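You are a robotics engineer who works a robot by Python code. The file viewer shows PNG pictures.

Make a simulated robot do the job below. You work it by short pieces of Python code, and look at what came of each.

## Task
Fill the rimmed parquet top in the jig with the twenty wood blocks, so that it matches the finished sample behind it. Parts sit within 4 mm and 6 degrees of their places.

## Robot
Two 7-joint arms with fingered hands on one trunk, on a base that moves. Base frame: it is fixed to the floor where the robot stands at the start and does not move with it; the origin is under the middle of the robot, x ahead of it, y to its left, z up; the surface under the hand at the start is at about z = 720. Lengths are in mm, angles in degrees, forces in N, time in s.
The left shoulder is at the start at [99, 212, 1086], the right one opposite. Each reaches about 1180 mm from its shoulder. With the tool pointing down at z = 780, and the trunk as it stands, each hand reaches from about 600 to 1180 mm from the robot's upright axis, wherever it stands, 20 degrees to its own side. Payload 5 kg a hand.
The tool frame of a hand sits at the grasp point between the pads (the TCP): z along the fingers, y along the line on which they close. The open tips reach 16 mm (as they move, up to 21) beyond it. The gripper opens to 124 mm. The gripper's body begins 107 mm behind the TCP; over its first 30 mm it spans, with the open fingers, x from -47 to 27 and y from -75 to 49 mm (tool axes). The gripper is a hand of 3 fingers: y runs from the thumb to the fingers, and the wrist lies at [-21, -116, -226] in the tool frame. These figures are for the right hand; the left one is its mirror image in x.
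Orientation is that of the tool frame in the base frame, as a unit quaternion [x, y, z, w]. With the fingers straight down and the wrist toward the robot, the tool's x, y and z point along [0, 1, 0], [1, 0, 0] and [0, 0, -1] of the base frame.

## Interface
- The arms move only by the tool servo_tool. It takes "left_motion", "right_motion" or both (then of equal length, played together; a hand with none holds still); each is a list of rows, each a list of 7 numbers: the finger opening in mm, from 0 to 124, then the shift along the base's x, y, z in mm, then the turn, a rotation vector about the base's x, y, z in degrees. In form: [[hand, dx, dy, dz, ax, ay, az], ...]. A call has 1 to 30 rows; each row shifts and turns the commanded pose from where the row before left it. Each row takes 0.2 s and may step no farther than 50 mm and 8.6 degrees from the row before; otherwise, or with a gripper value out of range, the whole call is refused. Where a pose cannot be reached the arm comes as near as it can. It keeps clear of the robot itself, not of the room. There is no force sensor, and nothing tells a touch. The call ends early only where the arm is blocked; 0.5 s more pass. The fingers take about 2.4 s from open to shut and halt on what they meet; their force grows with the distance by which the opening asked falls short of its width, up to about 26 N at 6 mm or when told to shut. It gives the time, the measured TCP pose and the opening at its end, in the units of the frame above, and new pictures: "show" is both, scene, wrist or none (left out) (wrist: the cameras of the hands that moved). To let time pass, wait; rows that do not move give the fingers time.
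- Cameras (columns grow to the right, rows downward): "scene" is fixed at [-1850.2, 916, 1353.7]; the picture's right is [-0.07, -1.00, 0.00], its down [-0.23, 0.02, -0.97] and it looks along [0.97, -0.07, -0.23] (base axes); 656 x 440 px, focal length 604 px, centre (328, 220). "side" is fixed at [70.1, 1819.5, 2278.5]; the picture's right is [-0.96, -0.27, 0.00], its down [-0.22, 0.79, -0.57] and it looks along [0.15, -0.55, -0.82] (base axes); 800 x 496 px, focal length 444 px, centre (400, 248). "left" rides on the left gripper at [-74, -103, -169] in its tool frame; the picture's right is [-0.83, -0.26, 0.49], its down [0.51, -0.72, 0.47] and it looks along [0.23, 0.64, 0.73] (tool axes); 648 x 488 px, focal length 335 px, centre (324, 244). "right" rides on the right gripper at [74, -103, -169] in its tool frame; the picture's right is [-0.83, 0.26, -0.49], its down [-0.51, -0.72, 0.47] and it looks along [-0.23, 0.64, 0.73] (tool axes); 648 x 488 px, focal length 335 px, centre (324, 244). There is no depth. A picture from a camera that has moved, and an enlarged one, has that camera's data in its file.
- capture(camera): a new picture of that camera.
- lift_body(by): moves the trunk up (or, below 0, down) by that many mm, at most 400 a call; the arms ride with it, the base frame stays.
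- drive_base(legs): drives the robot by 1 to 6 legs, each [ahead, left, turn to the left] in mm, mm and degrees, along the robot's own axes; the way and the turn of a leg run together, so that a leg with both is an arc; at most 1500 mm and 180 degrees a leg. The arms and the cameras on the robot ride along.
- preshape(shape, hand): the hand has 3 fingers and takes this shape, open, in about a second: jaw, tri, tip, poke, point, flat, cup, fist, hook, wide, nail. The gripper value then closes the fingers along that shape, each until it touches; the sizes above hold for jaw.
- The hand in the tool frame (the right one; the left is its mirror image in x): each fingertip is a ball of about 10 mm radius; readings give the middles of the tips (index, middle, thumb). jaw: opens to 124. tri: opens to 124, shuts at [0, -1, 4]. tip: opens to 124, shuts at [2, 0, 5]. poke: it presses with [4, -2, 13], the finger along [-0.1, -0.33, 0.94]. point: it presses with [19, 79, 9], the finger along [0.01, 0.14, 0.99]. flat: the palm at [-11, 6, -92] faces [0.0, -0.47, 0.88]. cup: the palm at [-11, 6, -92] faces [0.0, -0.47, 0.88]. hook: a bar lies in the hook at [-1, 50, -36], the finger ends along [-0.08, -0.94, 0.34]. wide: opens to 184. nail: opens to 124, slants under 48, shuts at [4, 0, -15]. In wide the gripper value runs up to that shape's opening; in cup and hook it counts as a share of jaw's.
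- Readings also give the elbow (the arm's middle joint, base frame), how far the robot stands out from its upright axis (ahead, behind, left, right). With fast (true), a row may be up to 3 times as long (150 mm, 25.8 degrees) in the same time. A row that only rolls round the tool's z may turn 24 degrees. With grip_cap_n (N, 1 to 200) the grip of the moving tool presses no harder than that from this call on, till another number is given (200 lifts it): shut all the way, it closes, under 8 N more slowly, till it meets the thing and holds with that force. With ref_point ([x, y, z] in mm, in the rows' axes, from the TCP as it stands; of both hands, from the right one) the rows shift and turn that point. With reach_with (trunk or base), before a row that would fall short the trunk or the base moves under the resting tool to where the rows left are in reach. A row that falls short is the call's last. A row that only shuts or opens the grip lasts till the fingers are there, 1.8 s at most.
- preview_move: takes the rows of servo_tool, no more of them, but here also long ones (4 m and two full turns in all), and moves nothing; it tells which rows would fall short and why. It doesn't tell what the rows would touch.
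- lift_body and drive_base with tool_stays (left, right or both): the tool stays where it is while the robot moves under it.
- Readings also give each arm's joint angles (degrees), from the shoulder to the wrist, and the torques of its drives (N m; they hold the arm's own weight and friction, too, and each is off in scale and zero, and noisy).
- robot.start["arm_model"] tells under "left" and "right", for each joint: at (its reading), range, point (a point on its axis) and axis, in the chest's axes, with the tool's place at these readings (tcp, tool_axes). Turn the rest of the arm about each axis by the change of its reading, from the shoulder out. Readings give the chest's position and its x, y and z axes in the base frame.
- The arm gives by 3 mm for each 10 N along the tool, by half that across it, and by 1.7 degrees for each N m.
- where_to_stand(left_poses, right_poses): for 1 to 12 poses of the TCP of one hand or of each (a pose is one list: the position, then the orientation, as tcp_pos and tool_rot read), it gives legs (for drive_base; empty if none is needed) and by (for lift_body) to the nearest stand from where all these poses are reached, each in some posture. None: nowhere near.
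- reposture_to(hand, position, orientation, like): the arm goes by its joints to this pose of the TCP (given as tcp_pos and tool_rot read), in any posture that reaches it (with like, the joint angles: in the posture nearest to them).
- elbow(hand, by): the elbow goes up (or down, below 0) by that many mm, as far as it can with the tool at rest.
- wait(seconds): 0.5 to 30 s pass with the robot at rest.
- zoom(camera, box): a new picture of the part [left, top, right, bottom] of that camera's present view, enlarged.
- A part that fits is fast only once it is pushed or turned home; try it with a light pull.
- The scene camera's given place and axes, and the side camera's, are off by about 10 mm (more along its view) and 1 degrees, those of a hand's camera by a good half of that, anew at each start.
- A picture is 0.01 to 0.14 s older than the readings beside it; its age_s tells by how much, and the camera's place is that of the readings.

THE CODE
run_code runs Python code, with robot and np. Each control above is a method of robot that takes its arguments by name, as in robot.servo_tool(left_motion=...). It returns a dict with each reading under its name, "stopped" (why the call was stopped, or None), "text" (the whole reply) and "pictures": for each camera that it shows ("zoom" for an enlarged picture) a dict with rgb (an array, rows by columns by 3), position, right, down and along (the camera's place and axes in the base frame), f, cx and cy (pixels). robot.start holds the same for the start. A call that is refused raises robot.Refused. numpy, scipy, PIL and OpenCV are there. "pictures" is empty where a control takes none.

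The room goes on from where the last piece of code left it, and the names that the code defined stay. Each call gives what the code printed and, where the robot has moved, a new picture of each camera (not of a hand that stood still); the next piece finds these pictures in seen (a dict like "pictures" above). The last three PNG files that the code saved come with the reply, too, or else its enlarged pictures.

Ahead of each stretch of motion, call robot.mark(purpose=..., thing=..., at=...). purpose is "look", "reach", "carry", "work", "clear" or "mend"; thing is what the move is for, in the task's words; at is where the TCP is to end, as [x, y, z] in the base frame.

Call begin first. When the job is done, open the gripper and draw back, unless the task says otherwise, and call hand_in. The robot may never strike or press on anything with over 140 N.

Request:
begin()

```text
The code runs in /workdir/runs/start0.
clock: 0.0
left_tcp_pos: [456.8, 519.1, 1022.5]
left_tool_rot: [0.707, 0.707, 0.0, 0.0]
left_finger_gap: 123.6
left_shape: jaw
left_fingertips: [[-8.7, 70.8, 3.6], [15.8, 71.1, 5.1], [-0.1, -72.3, 1.8]]
left_joint angles: [22.4, 65.2, 59.4, 132.3, 82.3, -104.6, 20.8]
left_joint torques: [8.86, 32.23, 12.1, -0.55, -0.15, 1.34, 0.13]
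left_elbow: [74.4, 659.3, 914.1]
right_tcp_pos: [740.1, 70.1, 1022.4]
right_tool_rot: [0.707, 0.707, 0.0, -0.001]
right_finger_gap: 123.7
right_shape: jaw
right_fingertips: [[9.4, 70.9, 3.4], [-16.1, 72.3, 4.3], [-0.7, -72.3, 1.7]]
right_joint angles: [112.2, 15.1, -52.8, 106.7, 43.6, -115.2, 63.8]
right_joint torques: [48.65, -4.05, 16.98, 0.56, -1.18, 1.24, 0.83]
right_elbow: [560.7, -309.5, 993.1]
trunk travel left (down, up): [-275.0, 288.0]
robot x, y, heading: [-1.4, -2.0, -0.2]
stands out: [835.0, 297.0, 743.0, 393.0]
chest position: [83.1, 0.2, 1098.5]
chest axes: [[0.8074, 0.0, -0.59], [0.0, 1.0, 0.0], [0.59, 0.0, 0.8074]]
at 0 s; pictures: scene, right, left, side
```

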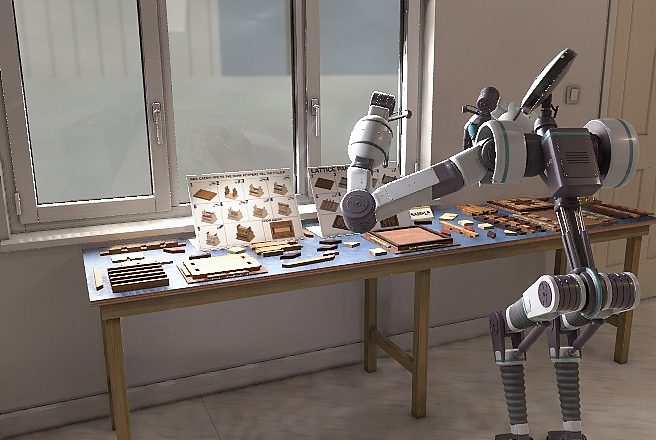

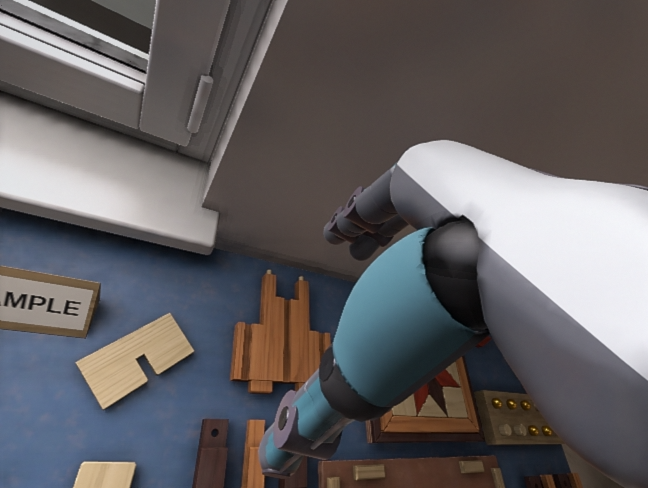

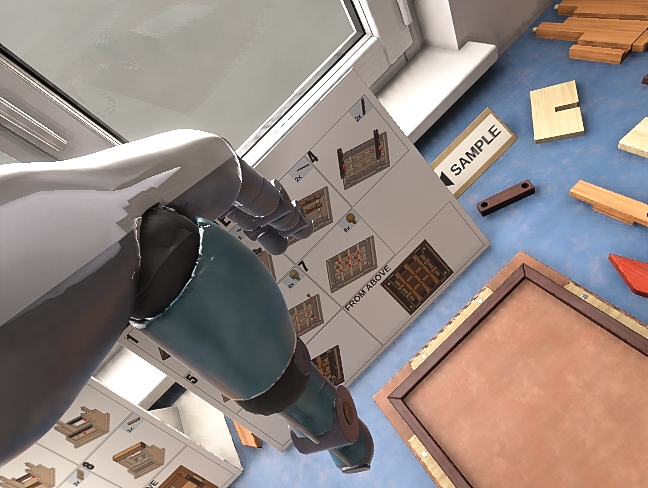

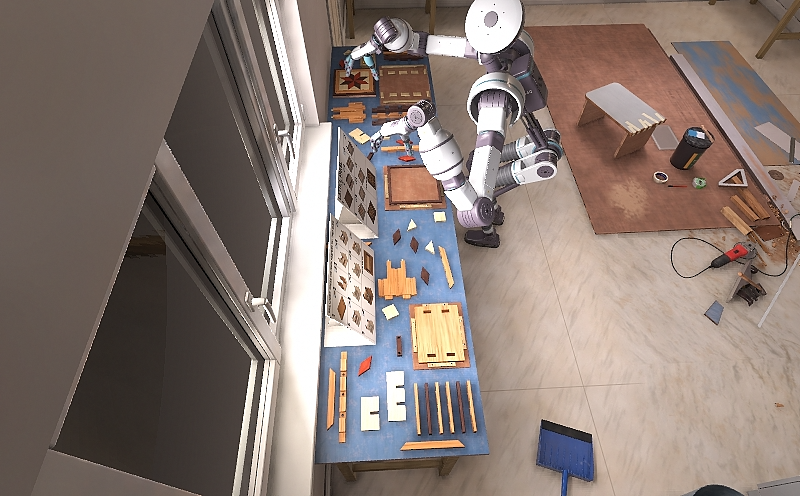

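```python
import numpy as np, json
from PIL import Image
print(robot.start.keys())
for k,v in robot.start['pictures'].items():
    print(k,{a:(b if a!='rgb' else b.shape) for a,b in v.items()})
def save(p,name,scale=1):
    im=Image.fromarray(p['rgb'] if isinstance(p,dict) else p)
    if scale!=1: im=im.resize((int(im.width*scale),int(im.height*scale)),Image.LANCZOS)
    im.save(name)
z1=robot.zoom(camera='side',box=[310,30,470,170])['pictures']['zoom']
z2=robot.zoom(camera='side',box=[330,150,490,310])['pictures']['zoom']
z3=robot.zoom(camera='side',box=[310,290,500,470])['pictures']['zoom']
for i,z in enumerate([z1,z2,z3]):
    print({a:(b if a!='rgb' else b.shape) for a,b in z.items()})
    save(z,f'z{i}.png')
```

```text
dict_keys(['stopped', 'text', 'clock', 'left_tcp_pos', 'left_tool_rot', 'left_finger_gap', 'left_shape', 'left_fingertips', 'left_joint angles', 'left_joint torques', 'left_elbow', 'right_tcp_pos', 'right_tool_rot', 'right_finger_gap', 'right_shape', 'right_fingertips', 'right_joint angles', 'right_joint torques', 'right_elbow', 'trunk travel left (down, up)', 'robot x, y, heading', 'stands out', 'chest position', 'chest axes', 'pictures', 'arm_model'])
scene {'position': array([-1850.2,   916. ,  1353.7]), 'right': array([-0.075 , -0.9972,  0.    ]), 'down': array([-0.2281,  0.0172, -0.9735]), 'along': array([ 0.9707, -0.073 , -0.2288]), 'f': 604.4, 'cx': 328.0, 'cy': 220.0, 'age_s': 0.018, 'rgb': (440, 656, 3)}
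right {'position': array([ 636.6,  144.3, 1191. ]), 'right': array([ 0.2598, -0.8307,  0.4924]), 'down': array([-0.7223, -0.5055, -0.4719]), 'along': array([ 0.6409, -0.233 , -0.7314]), 'f': 335.4, 'cx': 324.0, 'cy': 244.0, 'age_s': 0.031, 'rgb': (488, 648, 3)}
left {'position': array([ 354.4,  444.3, 1189.5]), 'right': array([-0.2613, -0.8298, -0.493 ]), 'down': array([-0.7205,  0.5075, -0.4724]), 'along': array([ 0.6423,  0.2318, -0.7306]), 'f': 335.4, 'cx': 324.0, 'cy': 244.0, 'age_s': 0.037, 'rgb': (488, 648, 3)}
side {'position': array([  70.1, 1819.5, 2278.5]), 'right': array([-0.9628, -0.2704,  0.    ]), 'down': array([-0.2223,  0.7917, -0.5691]), 'along': array([ 0.1539, -0.5479, -0.8223]), 'f': 443.5, 'cx': 400.0, 'cy': 248.0, 'age_s': 0.017, 'rgb': (496, 800, 3)}
{'position': array([  70.1, 1819.5, 2278.5]), 'right': array([-0.9628, -0.2704,  0.    ]), 'down': array([-0.2223,  0.7917, -0.5691]), 'along': array([ 0.1539, -0.5479, -0.8223]), 'f': 1571.4, 'cx': 435.4, 'cy': 772.3, 'age_s': 0.017, 'rgb': (496, 800, 3)}
{'position': array([  70.1, 1819.5, 2278.5]), 'right': array([-0.9628, -0.2704,  0.    ]), 'down': array([-0.2223,  0.7917, -0.5691]), 'along': array([ 0.1539, -0.5479, -0.8223]), 'f': 1375.0, 'cx': 369.0, 'cy': 303.8, 'age_s': 0.017, 'rgb': (496, 800, 3)}
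{'position': array([  70.1, 1819.5, 2278.5]), 'right': array([-0.9628, -0.2704,  0.    ]), 'down': array([-0.2223,  0.7917, -0.5691]), 'along': array([ 0.1539, -0.5479, -0.8223]), 'f': 1222.2, 'cx': 386.2, 'cy': -115.7, 'age_s': 0.017, 'rgb': (496, 800, 3)}
at 0 s; pictures: z0.png, z1.png, z2.png
```

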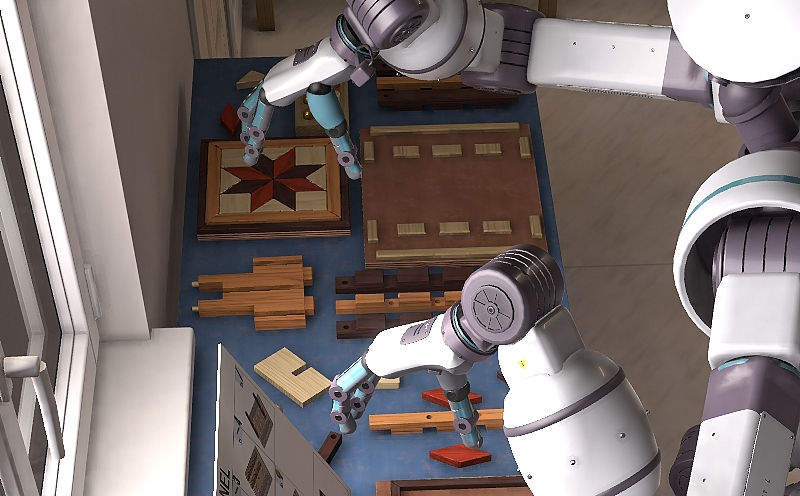

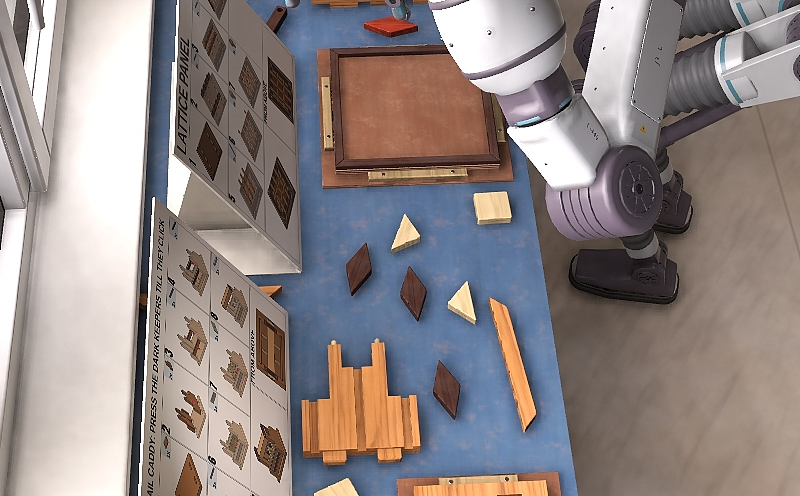

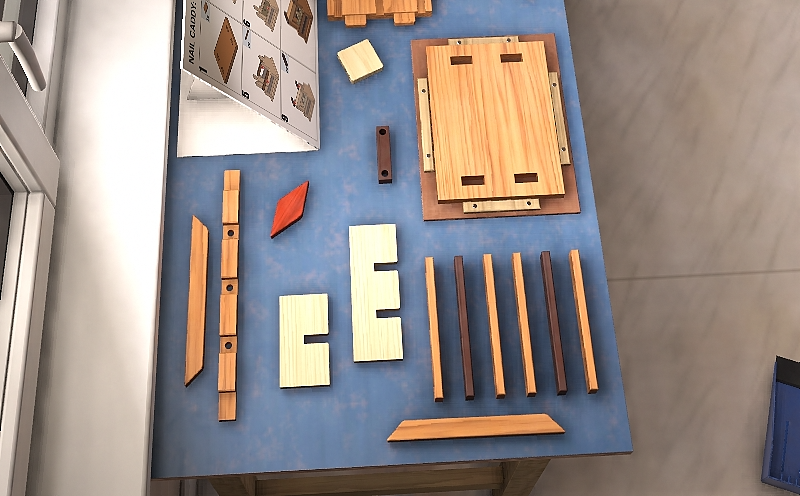

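```python
zs=[robot.zoom(camera='side',box=b)['pictures']['zoom'] for b in ([325,40,405,110],[320,90,440,170],[310,190,400,290])]
for i,z in enumerate(zs):
    save(z,f'z{i}.png',1.5)
```

```text
at 0 s; pictures: z0.png, z1.png, z2.png
```

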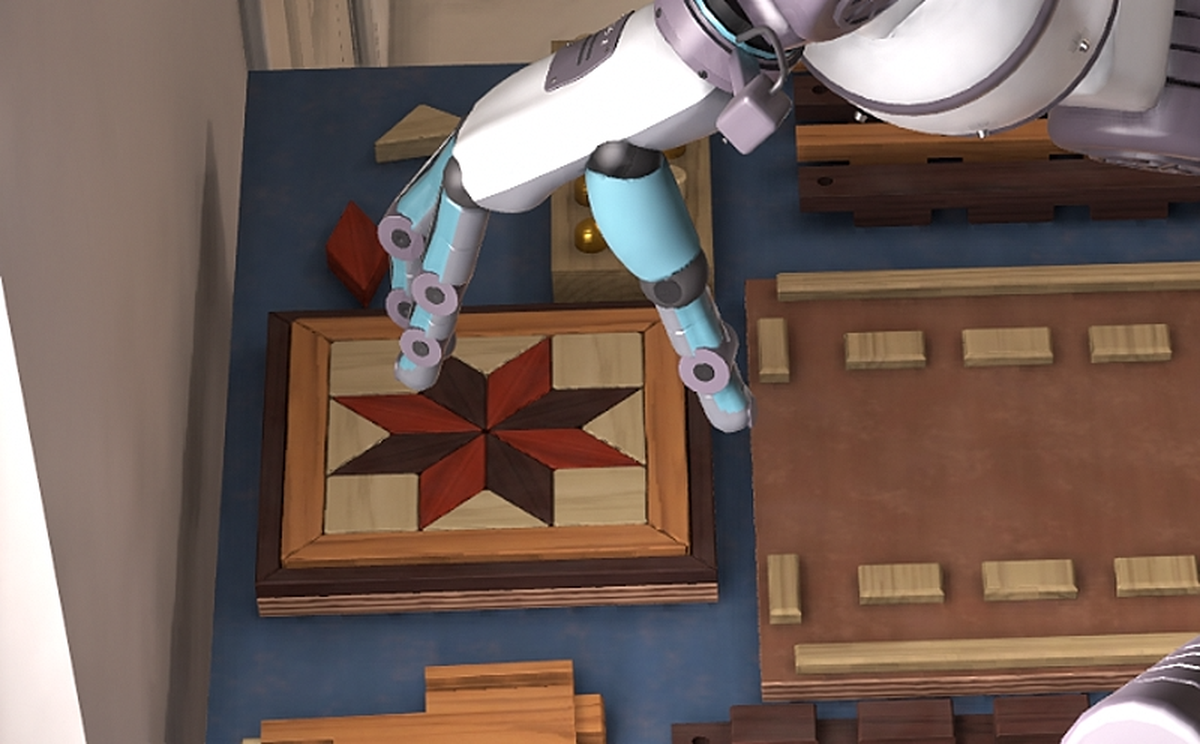

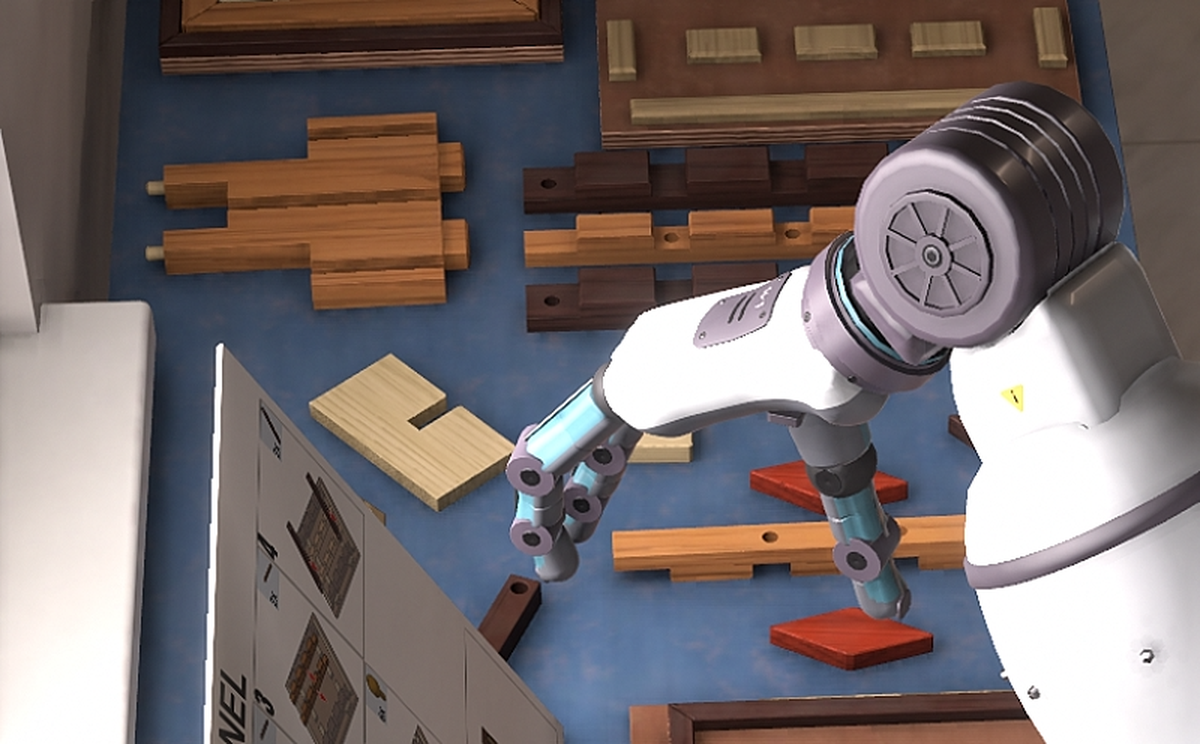

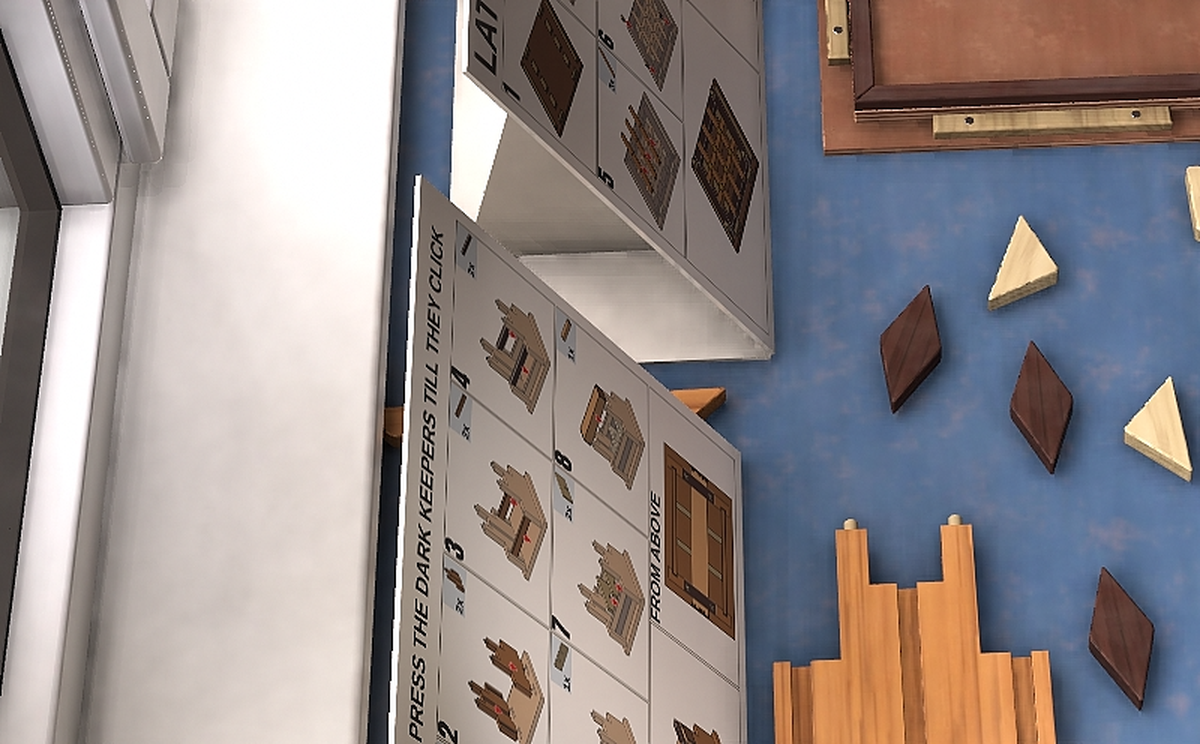

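```python
zs=[robot.zoom(camera='scene',box=b)['pictures']['zoom'] for b in ([80,190,290,320],[270,170,470,290],[450,170,656,260])]
for i,z in enumerate(zs):
    save(z,f's{i}.png',1.8)
```

```text
at 0 s; pictures: s0.png, s1.png, s2.png
```

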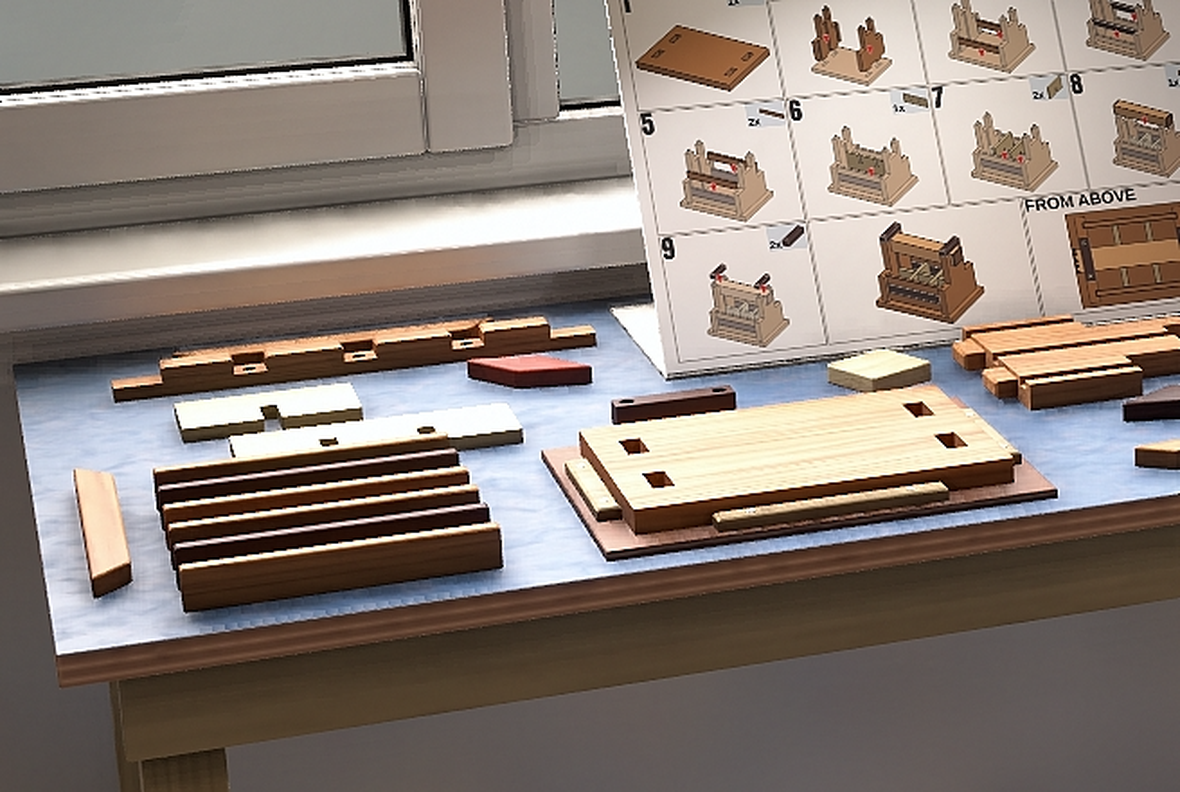

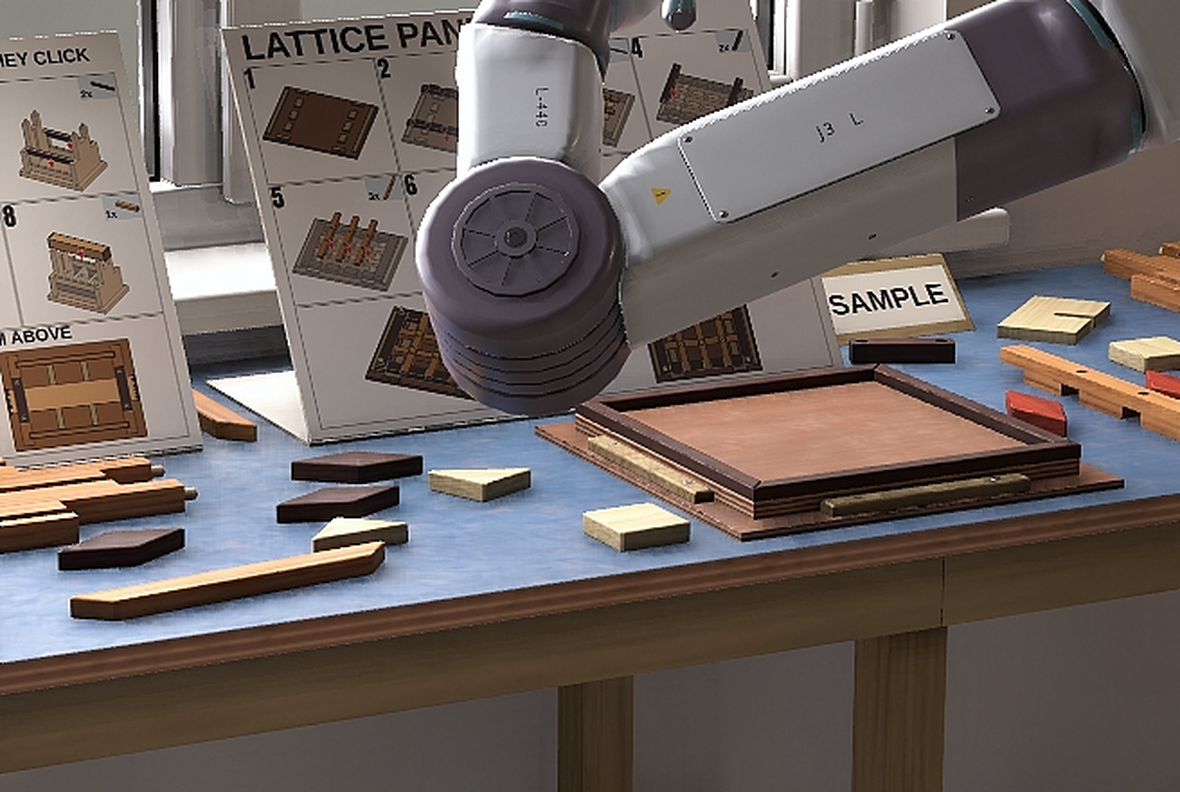

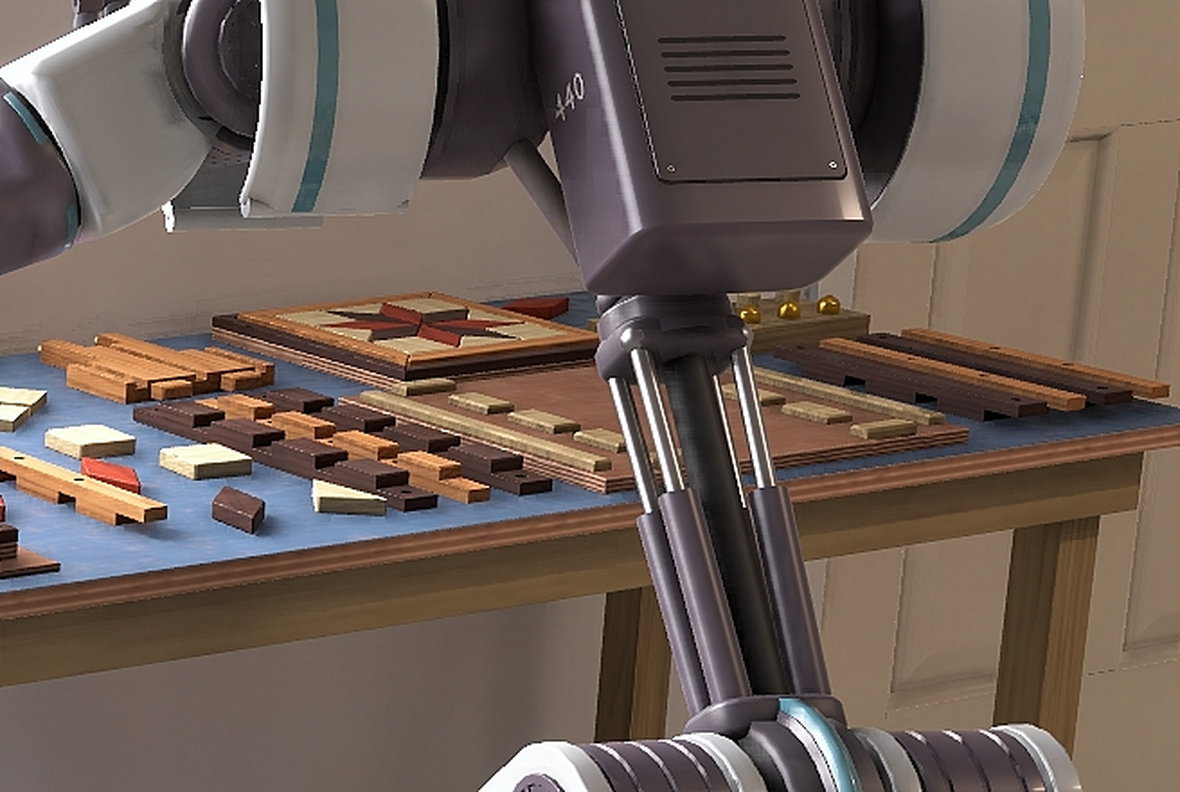

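```python
import cv2
from scipy.spatial.transform import Rotation as Rot
def proj(p,X):
    X=np.asarray(X,float); d=X-np.asarray(p['position'])
    z=d@p['along']
    return np.stack([p['cx']+p['f']*(d@p['right'])/z, p['cy']+p['f']*(d@p['down'])/z],-1)
def ray(p,uv):
    uv=np.asarray(uv,float)
    return np.asarray(p['along'])+((uv[...,0:1]-p['cx'])/p['f'])*p['right']+((uv[...,1:2]-p['cy'])/p['f'])*p['down']
def back(p,uv,z):
    r=ray(p,uv); t=(z-p['position'][2])/r[...,2:3]
    return p['position']+t*r
def ortho(p,x0,x1,y0,y1,z,s=1.0,grid=100,interp=cv2.INTER_CUBIC):
    # picture: up = +x, left = +y
    H=int((x1-x0)*s); W=int((y1-y0)*s)
    xs=x1-(np.arange(H)+0.5)/s; ys=y1-(np.arange(W)+0.5)/s
    X=np.stack([np.repeat(xs[:,None],W,1),np.repeat(ys[None],H,0),np.full((H,W),z)],-1)
    uv=(proj(p,X)-0.5).astype(np.float32)
    im=cv2.remap(p['rgb'],uv[...,0],uv[...,1],interp)
    im[((X-p['position'])@p['along'])<=0]=0
    if grid: drawgrid(im,x0,x1,y0,y1,s,grid)
    return im
def drawgrid(im,x0,x1,y0,y1,s,grid):
    H,W=im.shape[:2]
    ov=im.copy()
    for x in np.arange(np.ceil(x0/grid)*grid,x1,grid):
        r=int((x1-x)*s); cv2.line(ov,(0,r),(W,r),(0,255,0),1)
    for y in np.arange(np.ceil(y0/grid)*grid,y1,grid):
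        c=int((y1-y)*s); cv2.line(ov,(c,0),(c,H),(0,255,0),1)
    im[:]=(0.75*im+0.25*ov).astype(np.uint8)
    for x in np.arange(np.ceil(x0/grid)*grid,x1,grid):
        r=int((x1-x)*s); cv2.putText(im,str(int(x)),(2,r-2),0,0.4,(255,255,0),1)
    for y in np.arange(np.ceil(y0/grid)*grid,y1,grid):
        c=int((y1-y)*s); cv2.putText(im,str(int(y)),(c+2,12),0,0.4,(255,255,0),1)
def mosaic(cam,boxes,x0,x1,y0,y1,z,s,grid=100):
    out=None
    for b in boxes:
        p=robot.zoom(camera=cam,box=b)['pictures']['zoom']
        im=ortho(p,x0,x1,y0,y1,z,s,0)
        q=dict(p); q['rgb']=np.full_like(p['rgb'],255)
        m=ortho(q,x0,x1,y0,y1,z,s,0,cv2.INTER_LINEAR)[...,0]>254
        if out is None: out=np.zeros_like(im)
        out[m]=im[m]
    if grid: drawgrid(out,x0,x1,y0,y1,s,grid)
    return out
boxes=[[305,y,505,y+124] for y in (30,140,250,360)]
m=mosaic('side',boxes,0,1100,-1400,1700,732,0.6)
save(m,'m.png')
```

```text
at 0 s; pictures: m.png
```

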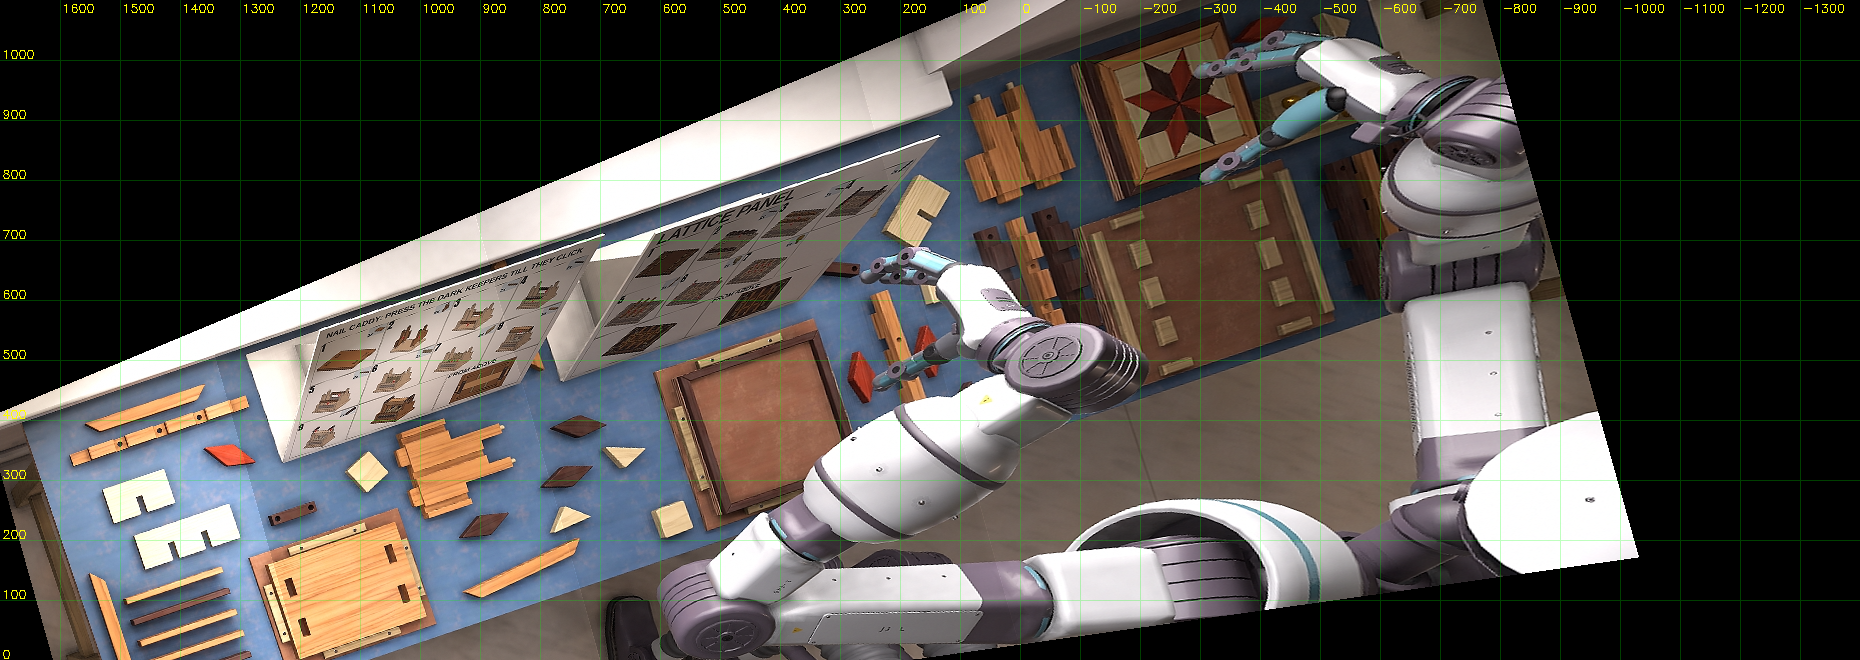

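```python
print(robot.start['arm_model'])
print(robot.start['text'])
a=robot.zoom(camera='left',box=[360,240,648,488])['pictures']['zoom']
b=robot.zoom(camera='right',box=[350,330,510,460])['pictures']['zoom']
c=robot.zoom(camera='left',box=[365,360,473,441])['pictures']['zoom']
save(a,'a.png',1.6);save(b,'b.png',1.6);save(c,'c.png',1.6)
```

```text
{'left': {'at': [22.41, 65.17, 59.36, 132.27, 82.3, -104.61, 20.77], 'range': [[-66.0, 170.0], [-23.0, 147.0], [-147.0, 147.0], [2.0, 144.0], [-164.0, 164.0], [-115.0, 115.0], [-172.0, 172.0]], 'point': [[20.0, 127.9, 0.0], [20.0, 211.7, 0.0], [43.0, 342.0, -55.7], [102.8, 658.9, -152.8], [114.2, 643.2, -8.3], [120.4, 540.2, 273.7], [173.0, 540.2, 257.7]], 'axis': [[0.0, -1.0, 0.0], [0.9245, 0.0, 0.3812], [-0.1601, -0.9076, 0.3882], [0.9717, -0.214, -0.0996], [-0.0207, 0.3431, -0.9391], [-0.1028, -0.935, -0.3394], [-0.9571, 0.0001, 0.2897]], 'slides': [False, False, False, False, False, False, False], 'tcp': [346.9, 518.8, 159.9], 'tool_axes': [[0.0001, 1.0, 0.0], [0.8074, -0.0001, 0.59], [0.59, 0.0, -0.8074]]}, 'right': {'at': [112.22, 15.12, -52.82, 106.68, 43.62, -115.17, 63.76], 'range': [[-66.0, 170.0], [-23.0, 147.0], [-147.0, 147.0], [2.0, 144.0], [-164.0, 164.0], [-115.0, 115.0], [-172.0, 172.0]], 'point': [[20.0, -128.0, 0.0], [20.0, -211.7, 0.0], [148.3, -249.2, 52.4], [446.3, -308.9, 197.5], [435.5, -195.2, 288.2], [348.1, 48.5, 440.3], [400.7, 48.5, 424.4]], 'axis': [[0.0, -1.0, 0.0], [0.3781, 0.0, -0.9258], [0.8937, -0.2608, 0.365], [-0.4472, -0.5834, 0.678], [-0.2911, 0.8117, 0.5064], [0.2597, -0.4424, 0.8584], [0.9571, 0.0, -0.2896]], 'slides': [False, False, False, False, False, False, False], 'tcp': [574.6, 69.9, 326.6], 'tool_axes': [[0.0, 1.0, 0.0003], [0.8073, -0.0002, 0.5901], [0.5901, 0.0002, -0.8073]]}}
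clock: 0.0
left_tcp_pos: [456.8, 519.1, 1022.5]
left_tool_rot: [0.707, 0.707, 0.0, 0.0]
left_finger_gap: 123.6
left_shape: jaw
left_fingertips: [[-8.7, 70.8, 3.6], [15.8, 71.1, 5.1], [-0.1, -72.3, 1.8]]
left_joint angles: [22.4, 65.2, 59.4, 132.3, 82.3, -104.6, 20.8]
left_joint torques: [8.86, 32.23, 12.1, -0.55, -0.15, 1.34, 0.13]
left_elbow: [74.4, 659.3, 914.1]
right_tcp_pos: [740.1, 70.1, 1022.4]
right_tool_rot: [0.707, 0.707, 0.0, -0.001]
right_finger_gap: 123.7
right_shape: jaw
right_fingertips: [[9.4, 70.9, 3.4], [-16.1, 72.3, 4.3], [-0.7, -72.3, 1.7]]
right_joint angles: [112.2, 15.1, -52.8, 106.7, 43.6, -115.2, 63.8]
right_joint torques: [48.65, -4.05, 16.98, 0.56, -1.18, 1.24, 0.83]
right_elbow: [560.7, -309.5, 993.1]
trunk travel left (down, up): [-275.0, 288.0]
robot x, y, heading: [-1.4, -2.0, -0.2]
stands out: [835.0, 297.0, 743.0, 393.0]
chest position: [83.1, 0.2, 1098.5]
chest axes: [[0.8074, 0.0, -0.59], [0.0, 1.0, 0.0], [0.59, 0.0, 0.8074]]
at 0 s; pictures: a.png, b.png, c.png
```

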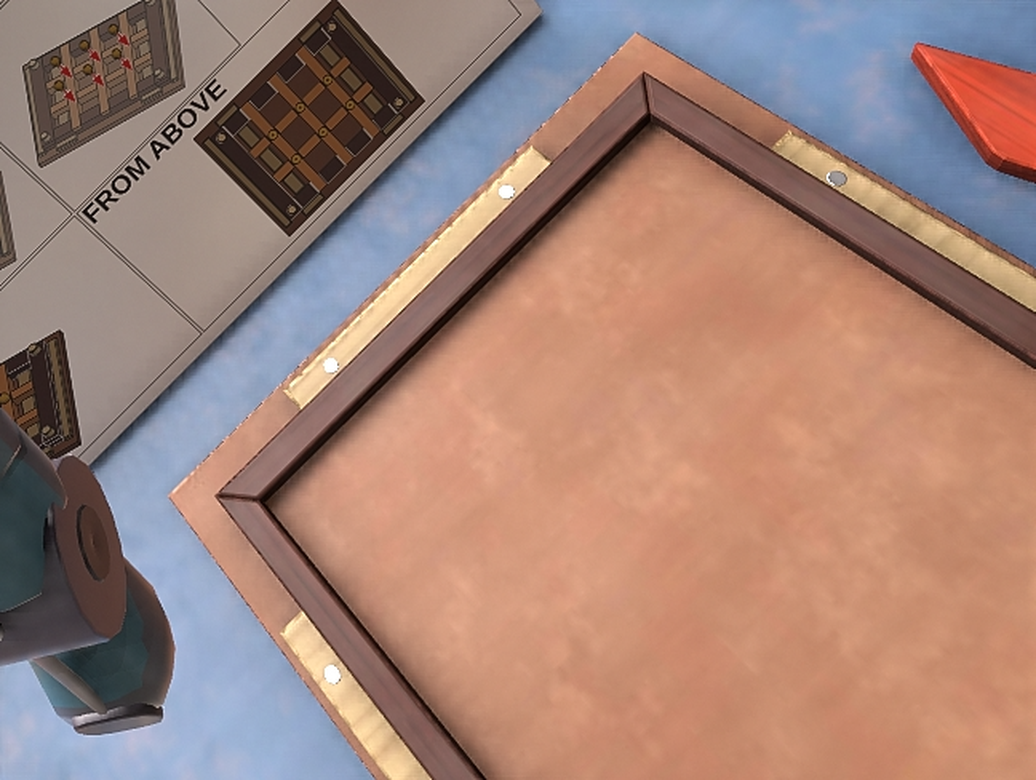

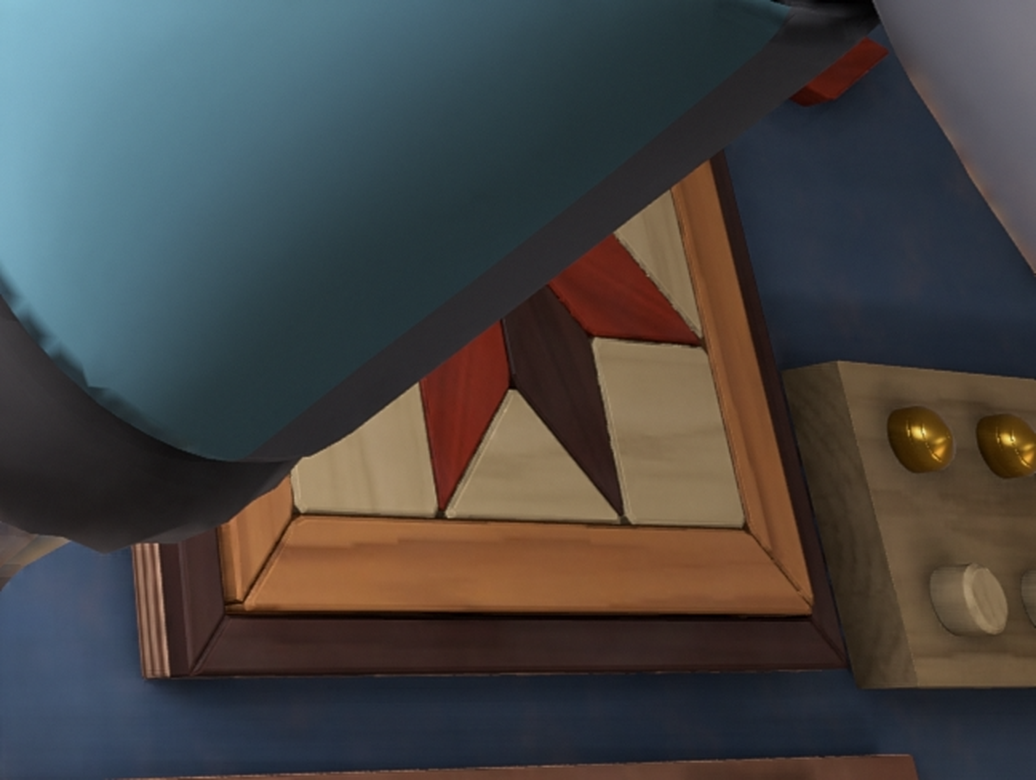

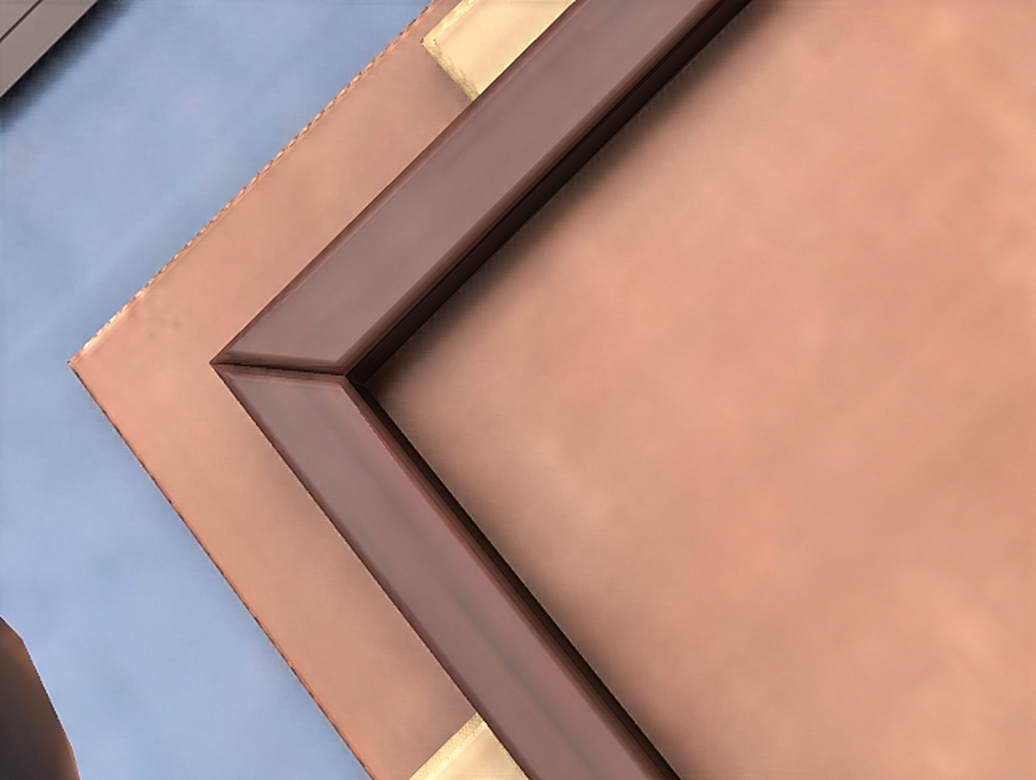

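```python
TH=np.radians(17.7)
def Rz(a): 
    c,s=np.cos(a),np.sin(a); return np.array([[c,-s,0],[s,c,0],[0,0,1.]])
RT=Rz(TH)   # table axes -> base
def T2B(X): return np.asarray(X,float)@RT.T
def B2T(X): return np.asarray(X,float)@RT
def camT(p):
    q=dict(p)
    for k in ('position','right','down','along'): q[k]=B2T(p[k])
    return q
def mosaicT(cam,boxes,x0,x1,y0,y1,z,s,grid=100,fix=None):
    out=None
    for b in boxes:
        p=robot.zoom(camera=cam,box=b)['pictures']['zoom']
        if fix: p=fix(p)
        p=camT(p)
        im=ortho(p,x0,x1,y0,y1,z,s,0)
        q=dict(p); q['rgb']=np.full_like(p['rgb'],255)
        m=ortho(q,x0,x1,y0,y1,z,s,0,cv2.INTER_LINEAR)[...,0]>254
        if out is None: out=np.zeros_like(im)
        out[m]=im[m]
    if grid: drawgrid(out,x0,x1,y0,y1,s,grid)
    return out
boxes=[[305,y,505,y+124] for y in (30,140,250,360)]
m=mosaicT('side',boxes,300,1050,-1000,1650,734,0.72)
save(m,'m.png')
p=camT(robot.capture(camera='side')['pictures']['side'])
save(ortho(p,-1800,1000,-1800,2200,0,0.35,200),'f.png')
z=robot.zoom(camera='side',box=[360,125,427,167])['pictures']['zoom']; save(z,'h.png',1.4)
```

```text
at 0 s; pictures: m.png, f.png, h.png
```

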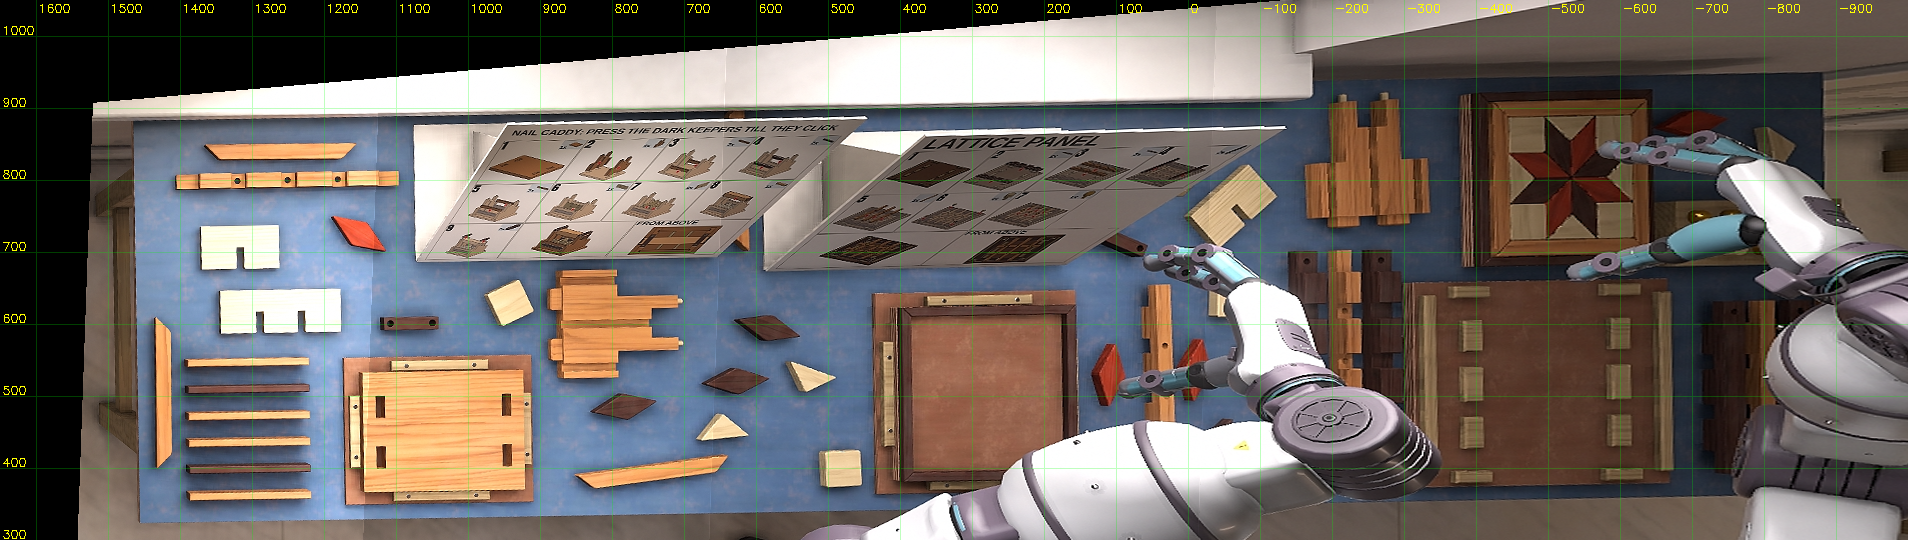

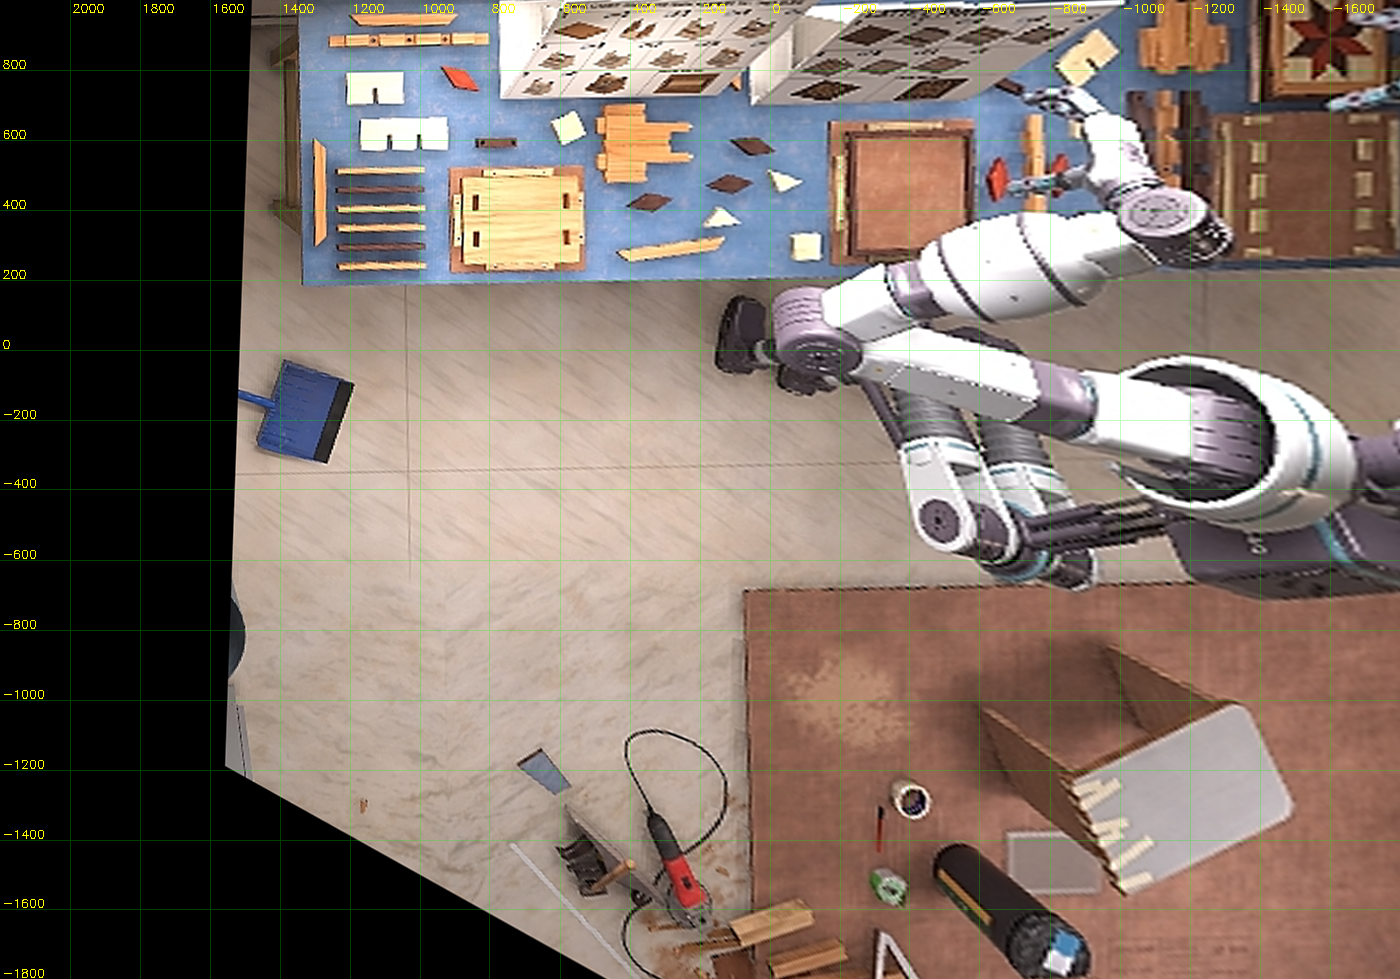

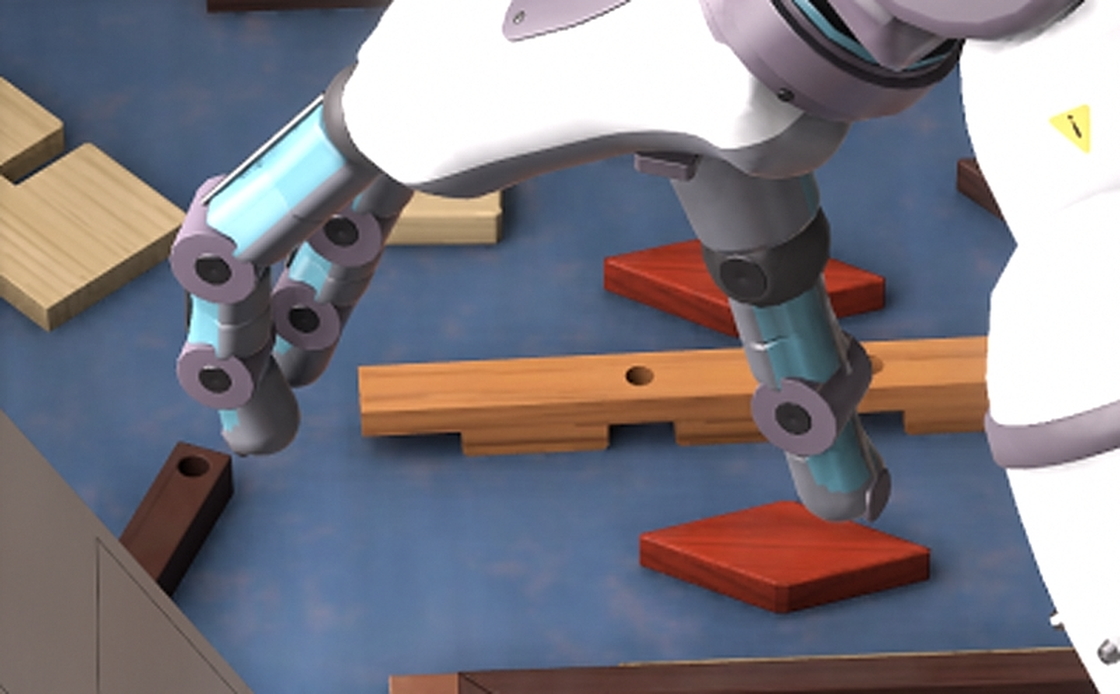

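```python
P={}
def Z(cam,box): return robot.zoom(camera=cam,box=box)['pictures']['zoom']
P['L1']=Z('left',[420,0,648,300]); P['R1']=Z('right',[0,250,330,488])
P['S4']=Z('scene',[400,190,520,270])
save(P['L1'],'a.png',2);save(P['R1'],'b.png',2);save(P['S4'],'c.png',2)
P['D1']=Z('side',[325,40,405,110]);P['D2']=Z('side',[320,90,440,170]);P['D3']=Z('side',[310,190,400,290])
P['D4']=Z('side',[330,150,490,310]);P['D5']=Z('side',[310,290,500,470]);P['D6']=Z('side',[360,125,427,167])
P['S1']=Z('scene',[80,190,290,320]);P['S2']=Z('scene',[270,170,470,290]);P['S3']=Z('scene',[450,170,656,260])
P['L2']=Z('left',[360,240,648,488]);P['R2']=Z('right',[350,330,510,460])
```

```text
at 0 s; pictures: a.png, b.png, c.png
```

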